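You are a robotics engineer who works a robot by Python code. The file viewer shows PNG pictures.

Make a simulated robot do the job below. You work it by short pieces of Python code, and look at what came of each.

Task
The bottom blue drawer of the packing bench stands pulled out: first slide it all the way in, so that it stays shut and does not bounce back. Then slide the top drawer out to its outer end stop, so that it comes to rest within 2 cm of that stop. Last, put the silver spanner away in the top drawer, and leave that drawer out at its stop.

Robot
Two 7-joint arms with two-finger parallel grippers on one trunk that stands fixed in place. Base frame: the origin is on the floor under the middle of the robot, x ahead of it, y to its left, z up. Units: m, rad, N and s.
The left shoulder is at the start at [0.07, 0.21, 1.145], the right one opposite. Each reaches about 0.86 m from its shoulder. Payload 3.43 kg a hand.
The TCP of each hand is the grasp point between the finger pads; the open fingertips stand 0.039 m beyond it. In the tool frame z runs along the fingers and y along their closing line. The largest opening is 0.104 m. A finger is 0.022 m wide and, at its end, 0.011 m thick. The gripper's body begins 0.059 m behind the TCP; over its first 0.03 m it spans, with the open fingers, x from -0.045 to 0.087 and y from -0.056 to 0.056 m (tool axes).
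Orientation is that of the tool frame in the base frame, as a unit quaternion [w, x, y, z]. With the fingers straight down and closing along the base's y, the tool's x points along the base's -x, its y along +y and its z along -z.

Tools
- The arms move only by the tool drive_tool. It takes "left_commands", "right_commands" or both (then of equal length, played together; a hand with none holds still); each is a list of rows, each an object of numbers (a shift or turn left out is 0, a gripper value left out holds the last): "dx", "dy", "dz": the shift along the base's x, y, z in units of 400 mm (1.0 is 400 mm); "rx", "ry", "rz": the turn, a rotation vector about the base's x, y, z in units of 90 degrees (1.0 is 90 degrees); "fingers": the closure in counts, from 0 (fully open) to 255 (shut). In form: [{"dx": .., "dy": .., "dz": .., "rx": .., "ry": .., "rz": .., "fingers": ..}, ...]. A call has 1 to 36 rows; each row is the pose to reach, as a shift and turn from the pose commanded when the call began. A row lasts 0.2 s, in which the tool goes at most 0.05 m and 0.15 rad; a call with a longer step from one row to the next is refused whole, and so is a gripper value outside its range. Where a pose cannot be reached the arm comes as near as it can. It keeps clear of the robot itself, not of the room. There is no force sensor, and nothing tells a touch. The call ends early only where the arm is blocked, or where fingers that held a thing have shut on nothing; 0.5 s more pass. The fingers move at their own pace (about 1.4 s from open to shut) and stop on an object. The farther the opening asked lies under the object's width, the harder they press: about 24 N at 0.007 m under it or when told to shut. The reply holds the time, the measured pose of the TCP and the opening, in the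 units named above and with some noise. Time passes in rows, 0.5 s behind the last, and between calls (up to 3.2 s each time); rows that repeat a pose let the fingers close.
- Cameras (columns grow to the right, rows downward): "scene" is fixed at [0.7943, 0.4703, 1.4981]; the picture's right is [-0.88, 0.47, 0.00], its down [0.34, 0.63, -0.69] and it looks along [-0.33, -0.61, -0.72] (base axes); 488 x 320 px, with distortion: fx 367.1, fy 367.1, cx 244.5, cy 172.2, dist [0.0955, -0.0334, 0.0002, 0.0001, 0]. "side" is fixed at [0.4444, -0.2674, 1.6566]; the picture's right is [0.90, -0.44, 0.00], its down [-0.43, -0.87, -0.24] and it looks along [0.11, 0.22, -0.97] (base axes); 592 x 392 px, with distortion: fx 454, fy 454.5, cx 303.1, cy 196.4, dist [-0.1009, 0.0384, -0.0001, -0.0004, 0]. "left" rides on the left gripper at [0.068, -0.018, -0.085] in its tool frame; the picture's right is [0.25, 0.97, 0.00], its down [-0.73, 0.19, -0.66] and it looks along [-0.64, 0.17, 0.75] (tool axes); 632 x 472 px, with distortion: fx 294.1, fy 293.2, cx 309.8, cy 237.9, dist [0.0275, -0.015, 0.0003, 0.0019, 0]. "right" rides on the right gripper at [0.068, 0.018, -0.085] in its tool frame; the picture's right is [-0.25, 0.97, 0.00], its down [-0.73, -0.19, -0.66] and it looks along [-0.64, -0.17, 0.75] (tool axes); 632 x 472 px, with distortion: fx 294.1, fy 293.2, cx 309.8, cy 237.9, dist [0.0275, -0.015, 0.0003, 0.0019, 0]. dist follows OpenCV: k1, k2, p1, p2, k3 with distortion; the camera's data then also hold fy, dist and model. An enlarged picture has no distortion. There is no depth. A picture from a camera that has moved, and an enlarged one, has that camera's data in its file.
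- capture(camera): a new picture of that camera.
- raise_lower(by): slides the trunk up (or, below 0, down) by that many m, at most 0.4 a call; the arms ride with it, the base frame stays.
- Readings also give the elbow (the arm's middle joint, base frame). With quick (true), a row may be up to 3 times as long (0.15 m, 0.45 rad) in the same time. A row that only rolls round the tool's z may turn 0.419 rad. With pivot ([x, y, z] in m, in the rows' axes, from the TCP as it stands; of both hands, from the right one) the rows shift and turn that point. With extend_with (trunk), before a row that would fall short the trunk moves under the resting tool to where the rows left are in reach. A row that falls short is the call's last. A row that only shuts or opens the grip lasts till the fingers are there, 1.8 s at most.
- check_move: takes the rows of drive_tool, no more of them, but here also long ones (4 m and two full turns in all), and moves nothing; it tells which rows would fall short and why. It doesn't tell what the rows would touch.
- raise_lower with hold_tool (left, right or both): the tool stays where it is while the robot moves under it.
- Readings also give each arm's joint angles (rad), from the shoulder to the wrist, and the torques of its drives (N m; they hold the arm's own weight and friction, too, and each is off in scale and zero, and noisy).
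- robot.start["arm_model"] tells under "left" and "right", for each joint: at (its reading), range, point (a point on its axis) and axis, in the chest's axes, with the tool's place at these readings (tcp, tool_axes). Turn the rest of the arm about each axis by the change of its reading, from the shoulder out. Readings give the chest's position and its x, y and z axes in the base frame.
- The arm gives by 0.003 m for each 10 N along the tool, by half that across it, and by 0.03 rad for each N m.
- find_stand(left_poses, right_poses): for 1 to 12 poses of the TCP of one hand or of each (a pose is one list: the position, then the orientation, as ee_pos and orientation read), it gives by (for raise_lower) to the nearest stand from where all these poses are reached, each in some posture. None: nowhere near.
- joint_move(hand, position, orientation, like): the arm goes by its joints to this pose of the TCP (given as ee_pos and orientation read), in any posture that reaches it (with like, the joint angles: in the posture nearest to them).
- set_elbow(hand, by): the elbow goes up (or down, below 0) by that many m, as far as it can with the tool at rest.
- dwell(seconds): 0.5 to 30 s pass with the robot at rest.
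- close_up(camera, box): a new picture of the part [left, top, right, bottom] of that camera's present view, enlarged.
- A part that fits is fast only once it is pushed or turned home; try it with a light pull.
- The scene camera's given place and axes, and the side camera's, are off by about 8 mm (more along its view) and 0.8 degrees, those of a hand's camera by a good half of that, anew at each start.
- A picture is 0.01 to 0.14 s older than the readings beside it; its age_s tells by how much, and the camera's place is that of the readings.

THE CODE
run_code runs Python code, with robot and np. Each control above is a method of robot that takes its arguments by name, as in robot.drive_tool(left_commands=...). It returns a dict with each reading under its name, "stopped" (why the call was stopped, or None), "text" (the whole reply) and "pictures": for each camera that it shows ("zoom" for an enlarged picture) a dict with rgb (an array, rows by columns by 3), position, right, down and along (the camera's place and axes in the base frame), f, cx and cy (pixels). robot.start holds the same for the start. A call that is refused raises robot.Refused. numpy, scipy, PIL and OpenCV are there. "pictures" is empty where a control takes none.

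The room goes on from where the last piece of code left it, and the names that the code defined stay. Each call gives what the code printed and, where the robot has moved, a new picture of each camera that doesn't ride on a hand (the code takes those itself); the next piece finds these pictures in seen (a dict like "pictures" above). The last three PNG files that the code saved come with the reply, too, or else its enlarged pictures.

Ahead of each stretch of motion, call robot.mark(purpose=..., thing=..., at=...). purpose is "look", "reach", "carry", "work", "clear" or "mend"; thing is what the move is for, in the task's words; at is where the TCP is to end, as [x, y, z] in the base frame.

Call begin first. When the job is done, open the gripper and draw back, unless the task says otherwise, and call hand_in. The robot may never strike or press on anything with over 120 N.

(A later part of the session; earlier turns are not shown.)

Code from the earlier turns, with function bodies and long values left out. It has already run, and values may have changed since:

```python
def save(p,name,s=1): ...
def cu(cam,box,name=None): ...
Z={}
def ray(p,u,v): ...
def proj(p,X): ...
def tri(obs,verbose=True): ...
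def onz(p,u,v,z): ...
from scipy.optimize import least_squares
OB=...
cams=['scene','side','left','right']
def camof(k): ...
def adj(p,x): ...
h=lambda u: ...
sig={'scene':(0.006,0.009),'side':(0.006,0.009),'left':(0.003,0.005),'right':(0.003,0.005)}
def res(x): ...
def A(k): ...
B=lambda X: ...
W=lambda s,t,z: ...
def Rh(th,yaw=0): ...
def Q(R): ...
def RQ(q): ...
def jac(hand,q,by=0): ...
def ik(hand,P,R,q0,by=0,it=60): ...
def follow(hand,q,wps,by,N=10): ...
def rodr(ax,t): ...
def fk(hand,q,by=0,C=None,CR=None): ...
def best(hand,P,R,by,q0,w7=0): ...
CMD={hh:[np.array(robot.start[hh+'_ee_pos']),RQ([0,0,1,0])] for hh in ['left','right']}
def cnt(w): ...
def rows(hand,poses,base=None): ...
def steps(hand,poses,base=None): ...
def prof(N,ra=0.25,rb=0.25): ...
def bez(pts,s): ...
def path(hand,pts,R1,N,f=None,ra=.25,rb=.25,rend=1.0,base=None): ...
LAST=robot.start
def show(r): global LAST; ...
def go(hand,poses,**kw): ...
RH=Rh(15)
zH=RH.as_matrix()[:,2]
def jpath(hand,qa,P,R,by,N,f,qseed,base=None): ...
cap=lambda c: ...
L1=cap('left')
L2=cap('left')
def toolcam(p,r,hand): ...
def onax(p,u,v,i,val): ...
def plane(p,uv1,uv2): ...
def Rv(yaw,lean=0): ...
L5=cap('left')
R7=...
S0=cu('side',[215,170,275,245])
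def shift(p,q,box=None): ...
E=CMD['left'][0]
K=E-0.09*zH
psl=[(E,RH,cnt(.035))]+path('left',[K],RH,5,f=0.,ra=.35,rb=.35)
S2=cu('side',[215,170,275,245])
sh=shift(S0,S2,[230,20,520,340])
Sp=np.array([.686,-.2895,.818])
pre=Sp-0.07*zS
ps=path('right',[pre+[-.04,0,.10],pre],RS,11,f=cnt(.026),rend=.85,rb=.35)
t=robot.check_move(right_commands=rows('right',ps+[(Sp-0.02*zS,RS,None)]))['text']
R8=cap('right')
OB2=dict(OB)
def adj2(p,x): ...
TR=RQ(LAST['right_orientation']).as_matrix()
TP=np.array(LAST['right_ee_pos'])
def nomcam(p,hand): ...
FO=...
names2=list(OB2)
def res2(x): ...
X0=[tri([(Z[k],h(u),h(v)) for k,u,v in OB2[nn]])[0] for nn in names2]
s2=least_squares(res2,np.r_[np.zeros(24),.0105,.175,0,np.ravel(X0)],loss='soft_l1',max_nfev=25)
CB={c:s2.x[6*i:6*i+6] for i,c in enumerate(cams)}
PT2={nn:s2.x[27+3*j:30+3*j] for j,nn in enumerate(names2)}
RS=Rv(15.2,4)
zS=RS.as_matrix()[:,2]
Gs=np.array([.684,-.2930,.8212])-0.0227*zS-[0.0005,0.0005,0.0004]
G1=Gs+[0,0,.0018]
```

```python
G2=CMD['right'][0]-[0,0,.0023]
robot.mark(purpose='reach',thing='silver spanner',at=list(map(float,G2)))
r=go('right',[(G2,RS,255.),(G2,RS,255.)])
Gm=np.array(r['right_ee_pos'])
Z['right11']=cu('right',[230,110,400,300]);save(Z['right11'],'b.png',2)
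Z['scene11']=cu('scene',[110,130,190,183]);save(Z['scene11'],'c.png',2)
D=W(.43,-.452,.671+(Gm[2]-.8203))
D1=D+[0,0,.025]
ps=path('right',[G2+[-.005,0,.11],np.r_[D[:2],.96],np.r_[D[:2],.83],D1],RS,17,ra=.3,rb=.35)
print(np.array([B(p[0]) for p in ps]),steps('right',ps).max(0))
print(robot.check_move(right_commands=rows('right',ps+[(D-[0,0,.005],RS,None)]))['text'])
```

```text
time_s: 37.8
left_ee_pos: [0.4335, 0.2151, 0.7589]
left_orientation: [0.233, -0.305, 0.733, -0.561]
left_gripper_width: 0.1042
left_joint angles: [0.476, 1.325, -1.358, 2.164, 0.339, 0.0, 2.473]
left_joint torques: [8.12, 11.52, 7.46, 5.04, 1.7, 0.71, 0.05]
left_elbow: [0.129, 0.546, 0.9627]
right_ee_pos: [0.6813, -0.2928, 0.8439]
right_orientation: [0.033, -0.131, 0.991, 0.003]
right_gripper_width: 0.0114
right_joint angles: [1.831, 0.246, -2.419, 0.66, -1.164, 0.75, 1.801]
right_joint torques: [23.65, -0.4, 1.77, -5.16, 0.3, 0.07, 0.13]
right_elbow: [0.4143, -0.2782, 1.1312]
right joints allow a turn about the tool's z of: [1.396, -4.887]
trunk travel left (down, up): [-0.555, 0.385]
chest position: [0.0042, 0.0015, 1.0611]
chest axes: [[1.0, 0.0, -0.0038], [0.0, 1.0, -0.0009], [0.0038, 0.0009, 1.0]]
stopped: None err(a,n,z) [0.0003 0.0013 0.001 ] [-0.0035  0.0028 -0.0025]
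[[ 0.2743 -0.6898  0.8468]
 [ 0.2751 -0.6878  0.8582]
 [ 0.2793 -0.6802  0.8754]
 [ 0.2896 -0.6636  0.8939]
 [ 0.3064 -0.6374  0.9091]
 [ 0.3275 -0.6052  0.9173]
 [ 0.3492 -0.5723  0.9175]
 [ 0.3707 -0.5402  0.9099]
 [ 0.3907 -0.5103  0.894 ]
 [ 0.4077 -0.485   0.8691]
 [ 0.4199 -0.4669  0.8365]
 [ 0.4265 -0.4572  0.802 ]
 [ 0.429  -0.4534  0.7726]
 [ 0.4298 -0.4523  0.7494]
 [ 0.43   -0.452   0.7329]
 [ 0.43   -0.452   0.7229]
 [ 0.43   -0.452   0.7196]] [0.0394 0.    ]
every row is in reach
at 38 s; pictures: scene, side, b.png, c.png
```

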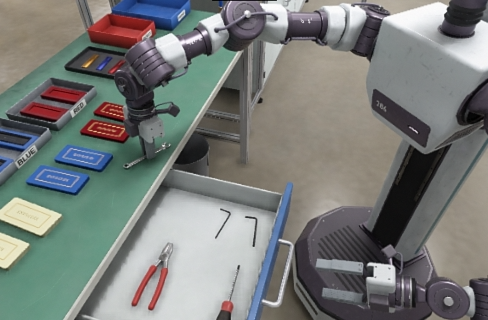

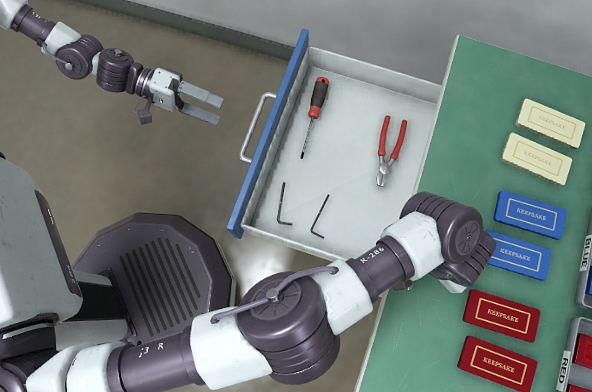

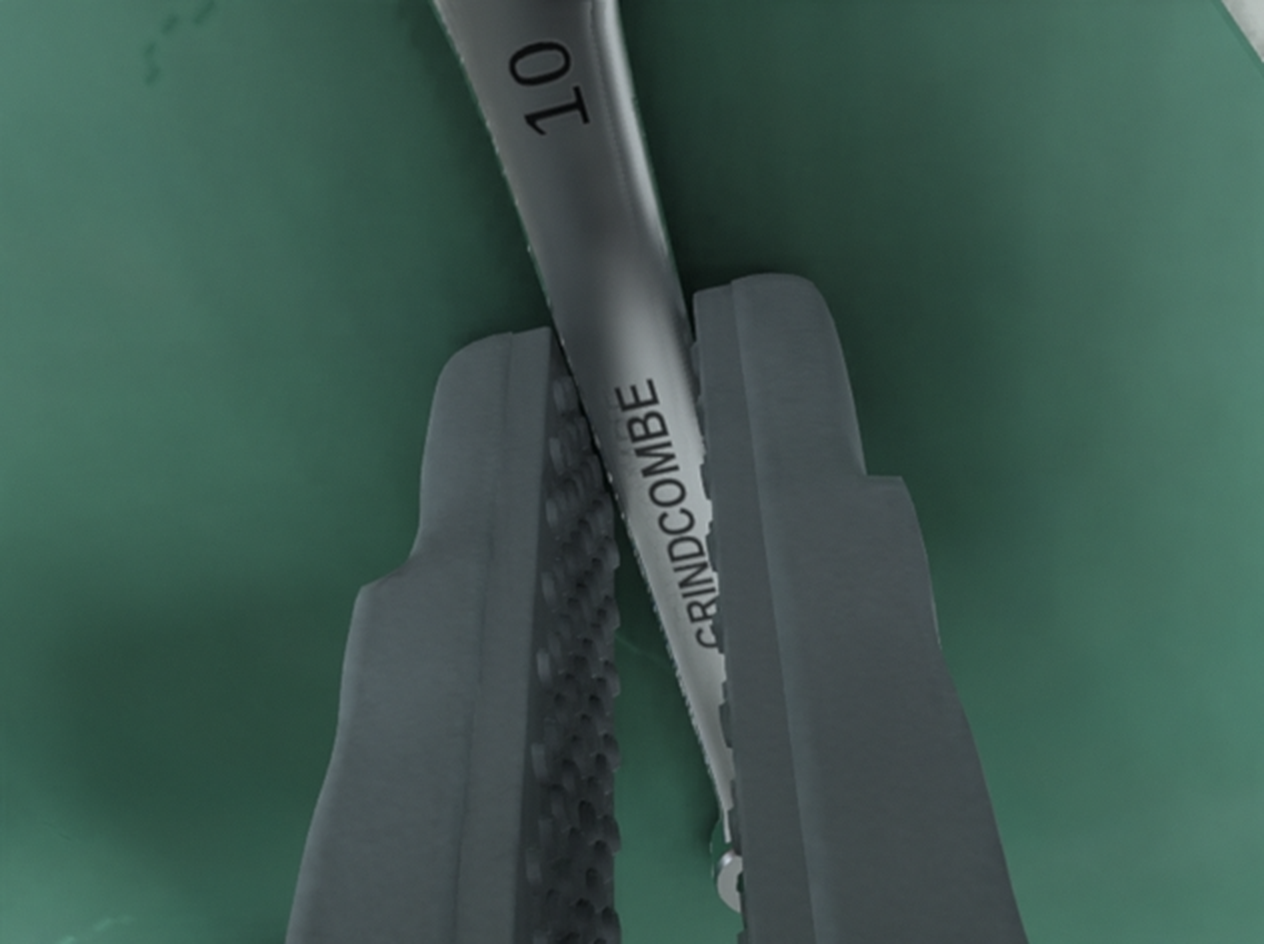

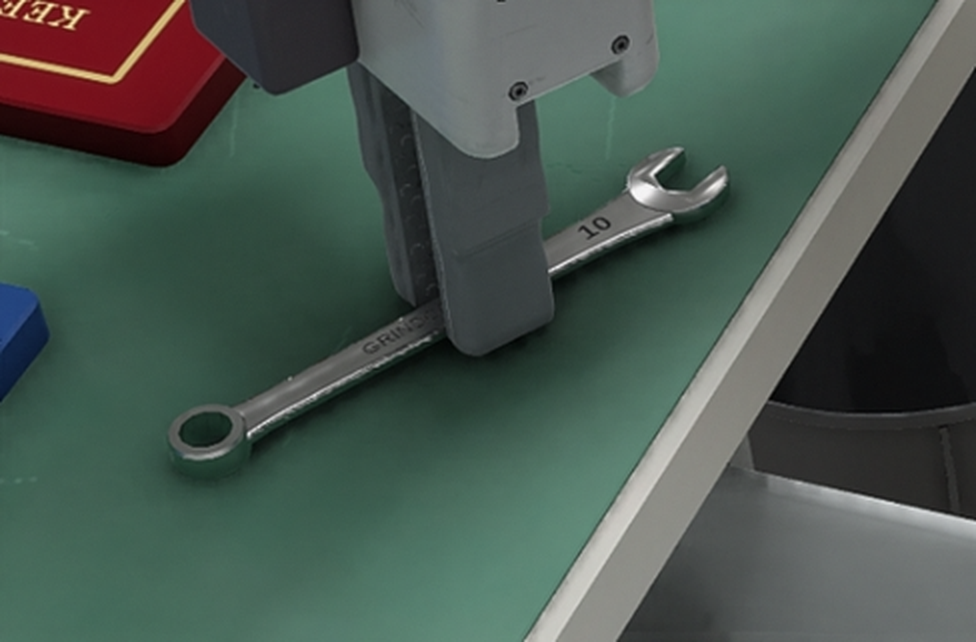

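```python
ps=path('right',[G2+[-.005,0,.10],np.r_[D[:2],.95],np.r_[D[:2],.82],D],RS,20,ra=.3,rb=.45)
print(np.array([B(p[0]) for p in ps]),steps('right',ps).max(0))
t=robot.check_move(right_commands=rows('right',ps))['text'];print(t)
assert 'every row is in reach' in t
robot.mark(purpose='carry',thing='silver spanner',at=list(map(float,D)))
r=go('right',ps)
R12=cap('right');save(R12,'a.png',2)
Z['right12']=cu('right',[230,110,400,300]);save(Z['right12'],'b.png',2)
Z['scene12']=cu('scene',[160,225,250,290]);save(Z['scene12'],'c.png',2)
```

```text
[[ 0.2743 -0.6899  0.846 ]
 [ 0.2749 -0.6883  0.8551]
 [ 0.278  -0.6825  0.8689]
 [ 0.2857 -0.6697  0.8843]
 [ 0.2987 -0.6493  0.8978]
 [ 0.3164 -0.6221  0.907 ]
 [ 0.3366 -0.5914  0.9101]
 [ 0.3569 -0.5608  0.9065]
 [ 0.3765 -0.5314  0.8962]
 [ 0.3945 -0.5046  0.8784]
 [ 0.4094 -0.4824  0.8531]
 [ 0.4196 -0.4673  0.8235]
 [ 0.4253 -0.4589  0.7945]
 [ 0.4281 -0.4548  0.7683]
 [ 0.4294 -0.4529  0.7459]
 [ 0.4298 -0.4523  0.7274]
 [ 0.43   -0.452   0.7131]
 [ 0.43   -0.452   0.7028]
 [ 0.43   -0.452   0.6967]
 [ 0.43   -0.452   0.6946]] [0.0369 0.    ]
every row is in reach
time_s: 42.7
left_ee_pos: [0.4336, 0.2152, 0.7588]
left_orientation: [0.233, -0.305, 0.733, -0.561]
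left_gripper_width: 0.1042
left_joint angles: [0.478, 1.325, -1.358, 2.168, 0.337, -0.005, 2.471]
left_joint torques: [8.01, 11.5, 7.71, 5.11, 1.67, 0.78, 0.05]
left_elbow: [0.1279, 0.5477, 0.9617]
right_ee_pos: [0.6206, -0.0156, 0.6939]
right_orientation: [0.033, -0.131, 0.991, 0.004]
right_gripper_width: 0.0114
right_joint angles: [1.56, -0.101, -2.11, 0.817, -1.098, 0.304, 2.323]
right_joint torques: [23.97, 0.76, 3.83, -2.77, 0.18, -0.13, 0.03]
right_elbow: [0.4202, -0.1502, 1.043]
right joints allow a turn about the tool's z of: [1.222, -5.585]
trunk travel left (down, up): [-0.555, 0.385]
chest position: [0.0039, 0.0003, 1.0607]
chest axes: [[1.0, 0.0, -0.0037], [0.0, 1.0, -0.0019], [0.0037, 0.0019, 1.0]]
stopped: None err(a,n,z) [-0.0022  0.0021 -0.0007] [-0.0016  0.003  -0.0025]
at 43 s; pictures: scene, side, a.png, b.png, c.png
```

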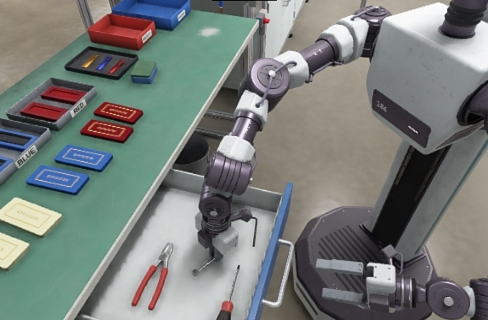

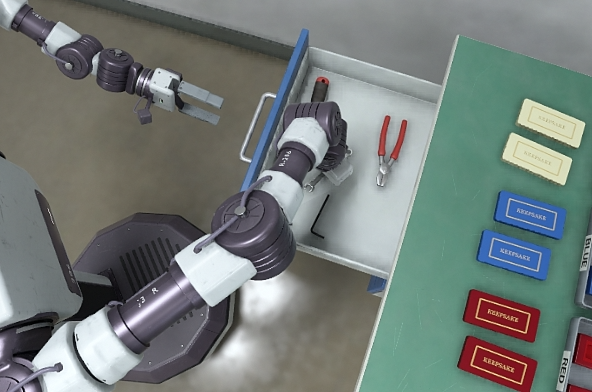

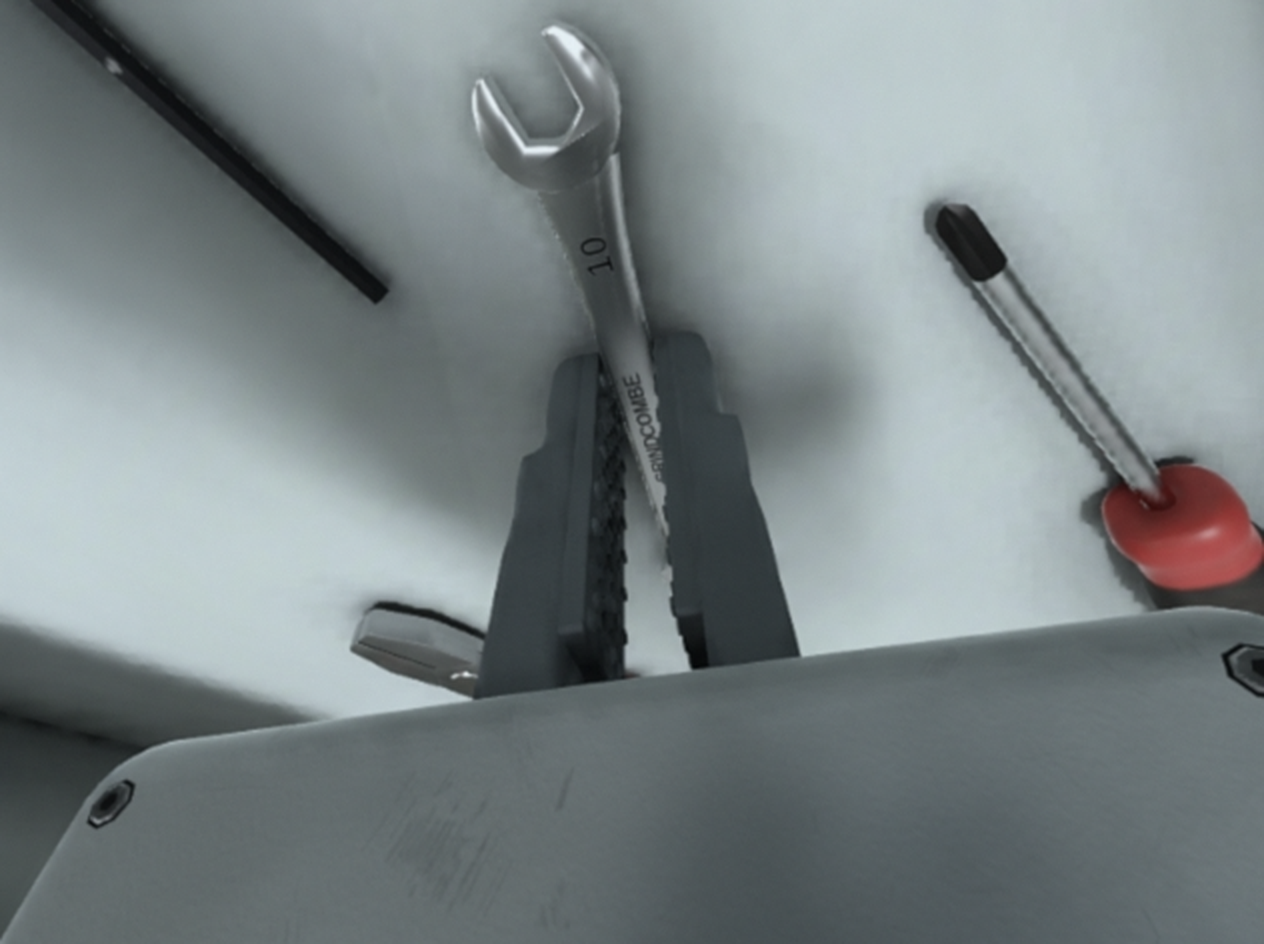

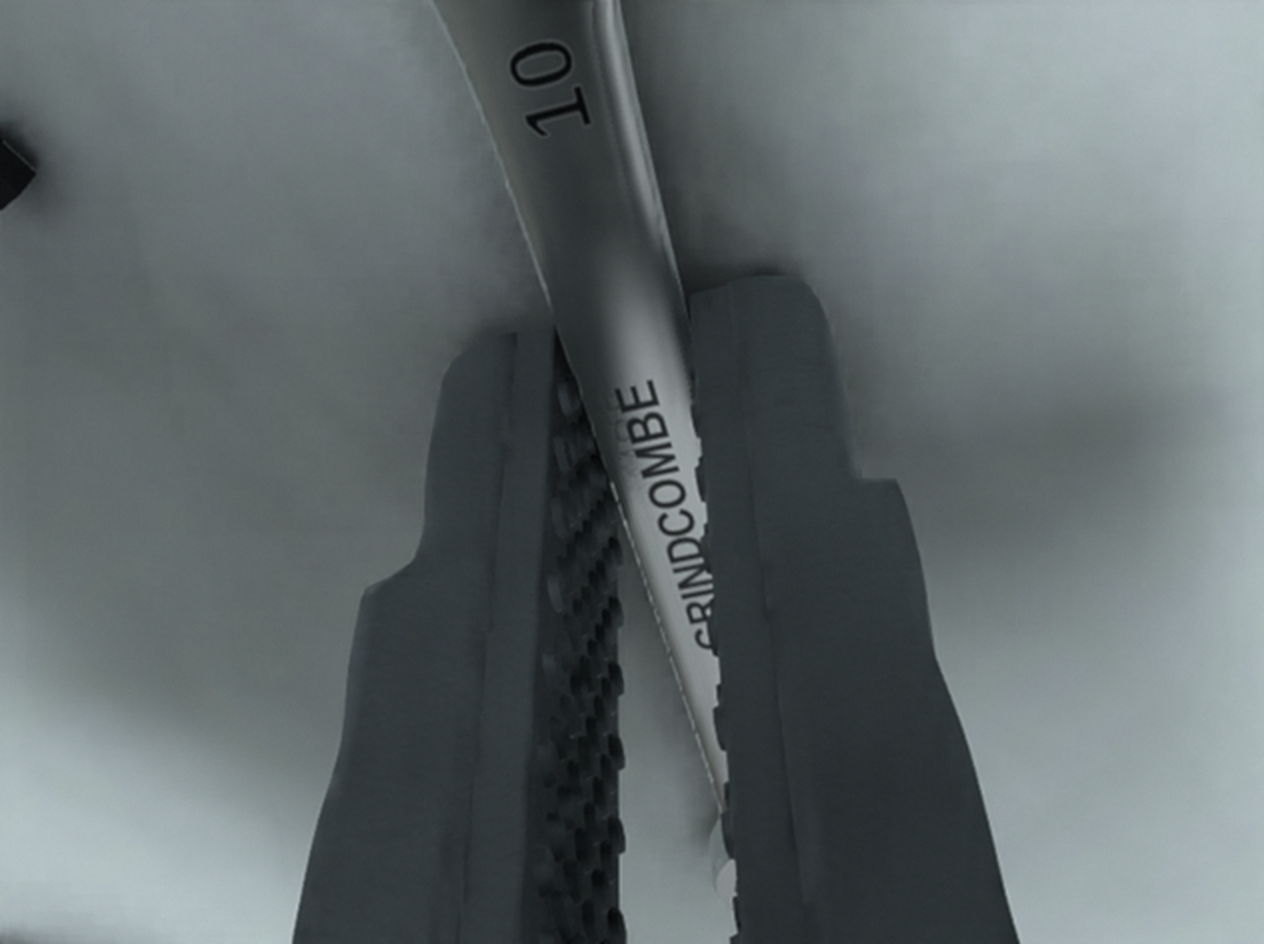

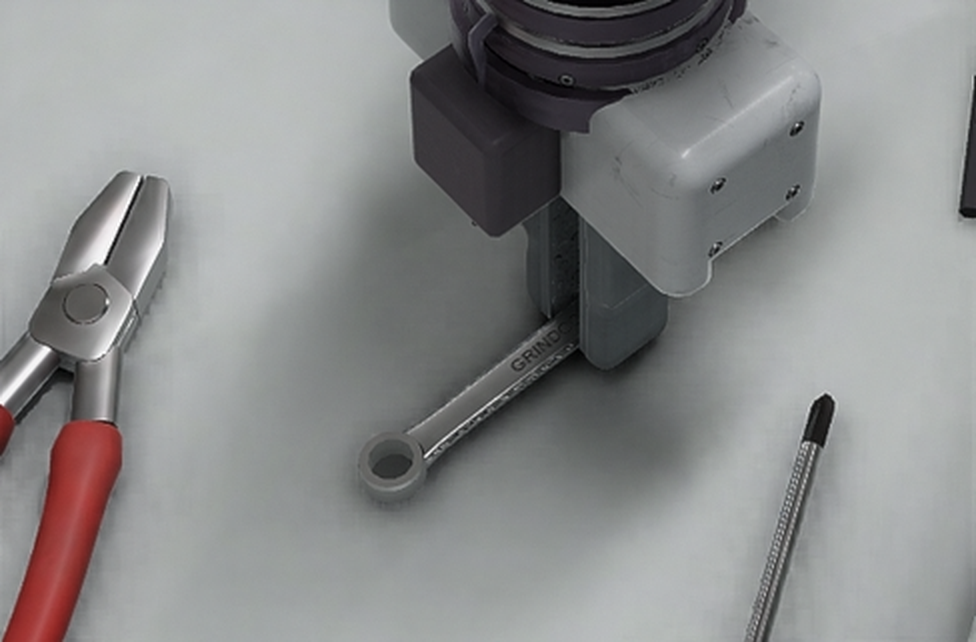

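```python
A2=lambda k:adj2(Z[k],CB[camof(k)])
r12=adj2(R12,CB['right'])
print(tri([(r12,h(380),h(296)),(A2('scene6'),h(567),h(317)),(A2('side6'),h(518),h(441))]))
print(tri([(r12,h(113),h(65)),(A2('scene6'),h(599),h(263)),(A2('side6'),h(489),h(501)),(A2('right6'),h(716),h(344))]))
print(tri([(r12,h(947),h(210)),(A2('scene12'),h(827),h(395)),(A2('side6'),h(432),h(327)),(A2('right6'),h(1002),h(318))]))
D=CMD['right'][0]
K=np.array([.53,-.13,.95])
ps=[(D+[0,0,.001],RS,cnt(.022)),(D+[0,0,.002],RS,cnt(.022))]+path('right',[D+[0,0,.2],K],RS,11,ra=.35,rb=.3,base=(D+[0,0,.002],RS))
ps=[(p,R,(0. if i>=4 else f)) for i,(p,R,f) in enumerate(ps)]
print(np.array([B(p[0]) for p in ps]),steps('right',ps).max(0))
print(robot.check_move(right_commands=rows('right',ps))['text'])
```

```text
(array([ 0.602 , -0.0663,  0.6722]), [0.0003, 0.0002, 0.0004])
(array([ 0.5648, -0.0949,  0.6736]), [0.0009, 0.0001, 0.0006, 0.0011])
(array([0.585 , 0.0347, 0.6763]), [0.0016, 0.001, 0.0006, 0.002])
[[ 0.43   -0.452   0.6956]
 [ 0.43   -0.452   0.6966]
 [ 0.43   -0.452   0.7021]
 [ 0.4295 -0.452   0.7186]
 [ 0.4275 -0.4523  0.7461]
 [ 0.4214 -0.4529  0.784 ]
 [ 0.4095 -0.4541  0.8247]
 [ 0.391  -0.4559  0.8627]
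 [ 0.3654 -0.4584  0.8964]
 [ 0.3338 -0.4616  0.9235]
 [ 0.3063 -0.4643  0.9398]
 [ 0.2888 -0.4661  0.9477]
 [ 0.2828 -0.4667  0.95  ]] [0.0424 0.    ]
every row is in reach
at 43 s; pictures: scene, side
```

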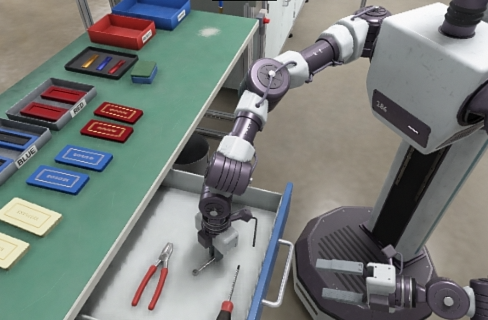

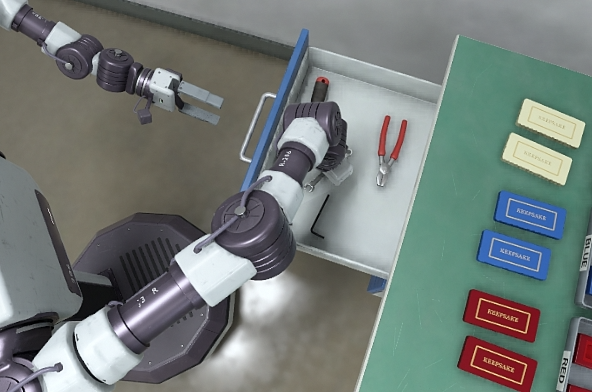

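```python
robot.mark(purpose='clear',thing='silver spanner',at=list(map(float,K)))
r=go('right',ps)
Z['scene13']=cu('scene',[80,160,310,320]);save(Z['scene13'],'a.png',2)
print('top drawer shift px',shift(Z['scene6'],Z['scene13'],[400,30,455,190]))
Z['side13']=cu('side',[220,60,480,300]);save(Z['side13'],'b.png',2)
print('top drawer shift px',shift(Z['side6'],Z['side13'],[165,0,300,50]))
save(cap('right'),'c.png',2)
```

```text
time_s: 45.8
left_ee_pos: [0.4336, 0.2151, 0.7587]
left_orientation: [0.232, -0.306, 0.733, -0.562]
left_gripper_width: 0.1042
left_joint angles: [0.476, 1.323, -1.36, 2.162, 0.337, 0.0, 2.473]
left_joint torques: [7.43, 11.51, 7.86, 5.07, 1.71, 0.73, 0.06]
left_elbow: [0.131, 0.5444, 0.9598]
right_ee_pos: [0.5271, -0.1272, 0.9522]
right_orientation: [0.036, -0.132, 0.991, 0.005]
right_gripper_width: 0.104
right_joint angles: [2.218, 0.367, -2.047, 1.709, -1.227, 0.497, 2.611]
right_joint torques: [19.6, -1.43, 5.4, -4.86, 0.14, 0.13, -0.07]
right_elbow: [0.3532, -0.31, 1.2572]
right joints allow a turn about the tool's z of: [0.349, -5.76]
trunk travel left (down, up): [-0.555, 0.385]
chest position: [0.0042, 0.0012, 1.0618]
chest axes: [[1.0, 0.0, -0.0033], [0.0, 1.0, -0.0012], [0.0033, 0.0012, 1.0]]
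stopped: None err(a,n,z) [-0.0001  0.004   0.0022] [ 0.0011 -0.0027 -0.0004]
top drawer shift px (array([0.0389, 0.0282], dtype=float32), 0.9984469570266585)
top drawer shift px (array([-0.0119, -0.0173], dtype=float32), 0.9995646436085894)
at 46 s; pictures: scene, side, a.png, b.png, c.png
```

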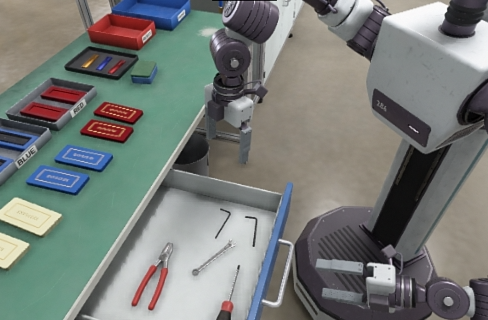

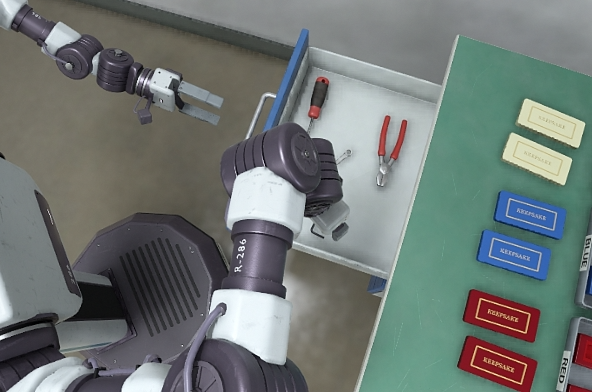

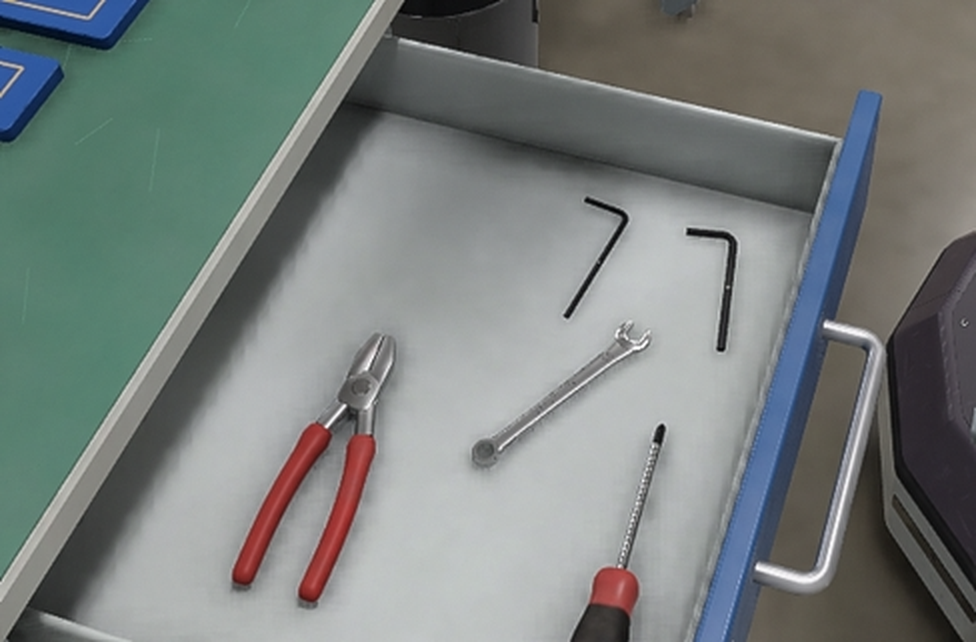

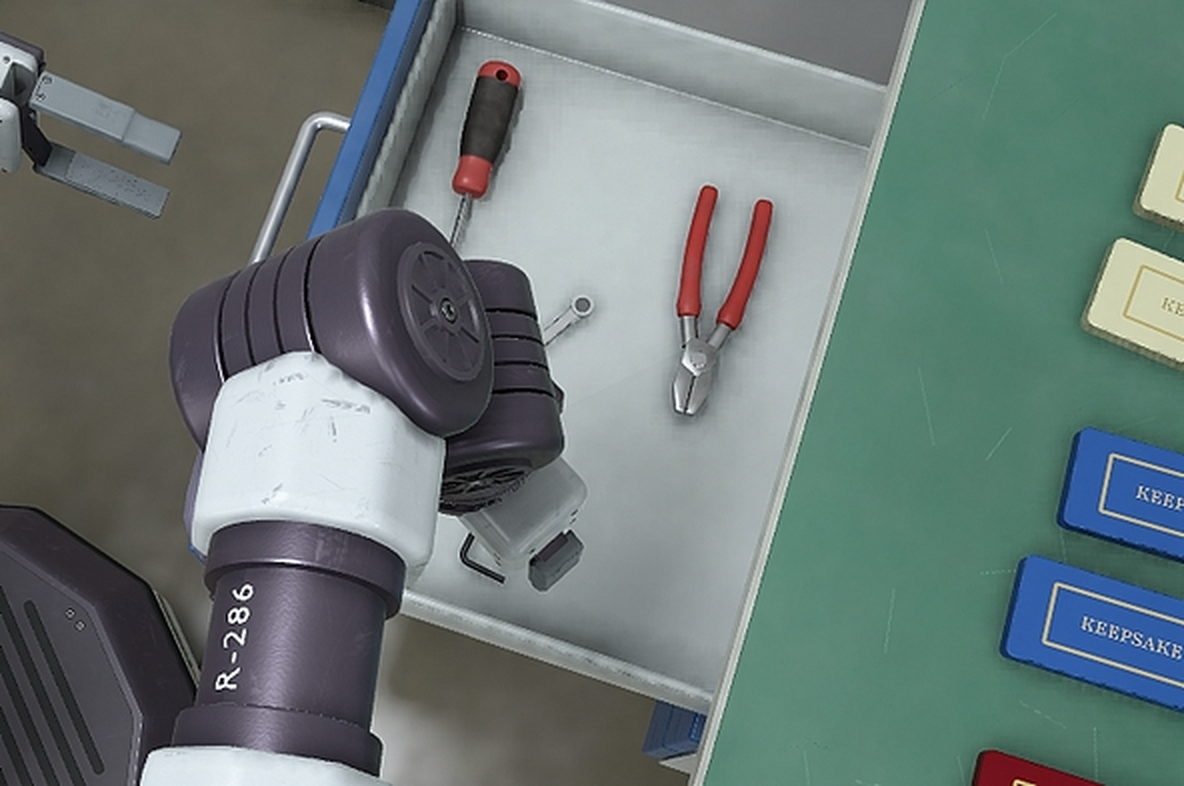

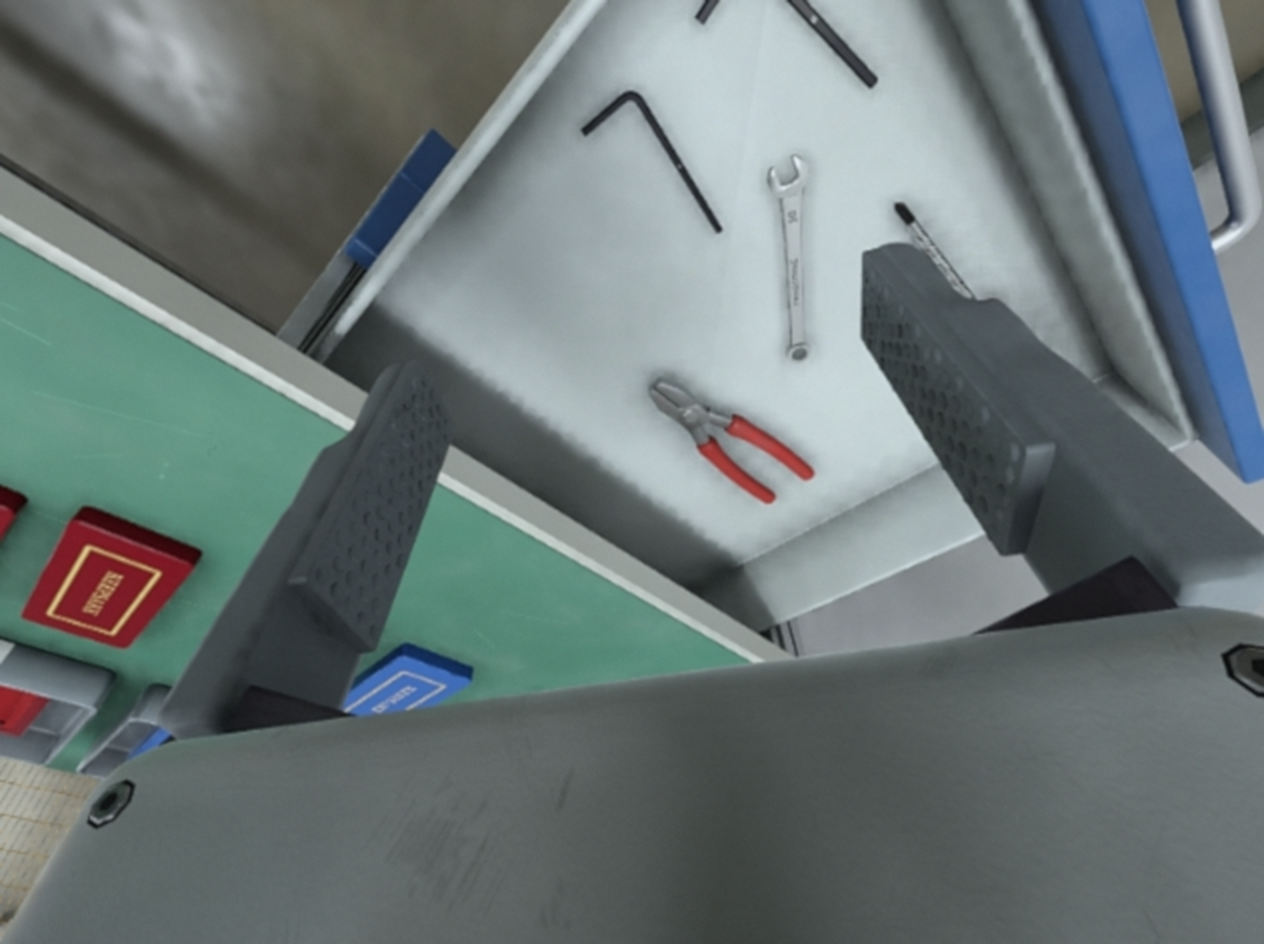

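Request:
hand_in()

```text
Handed in.
```

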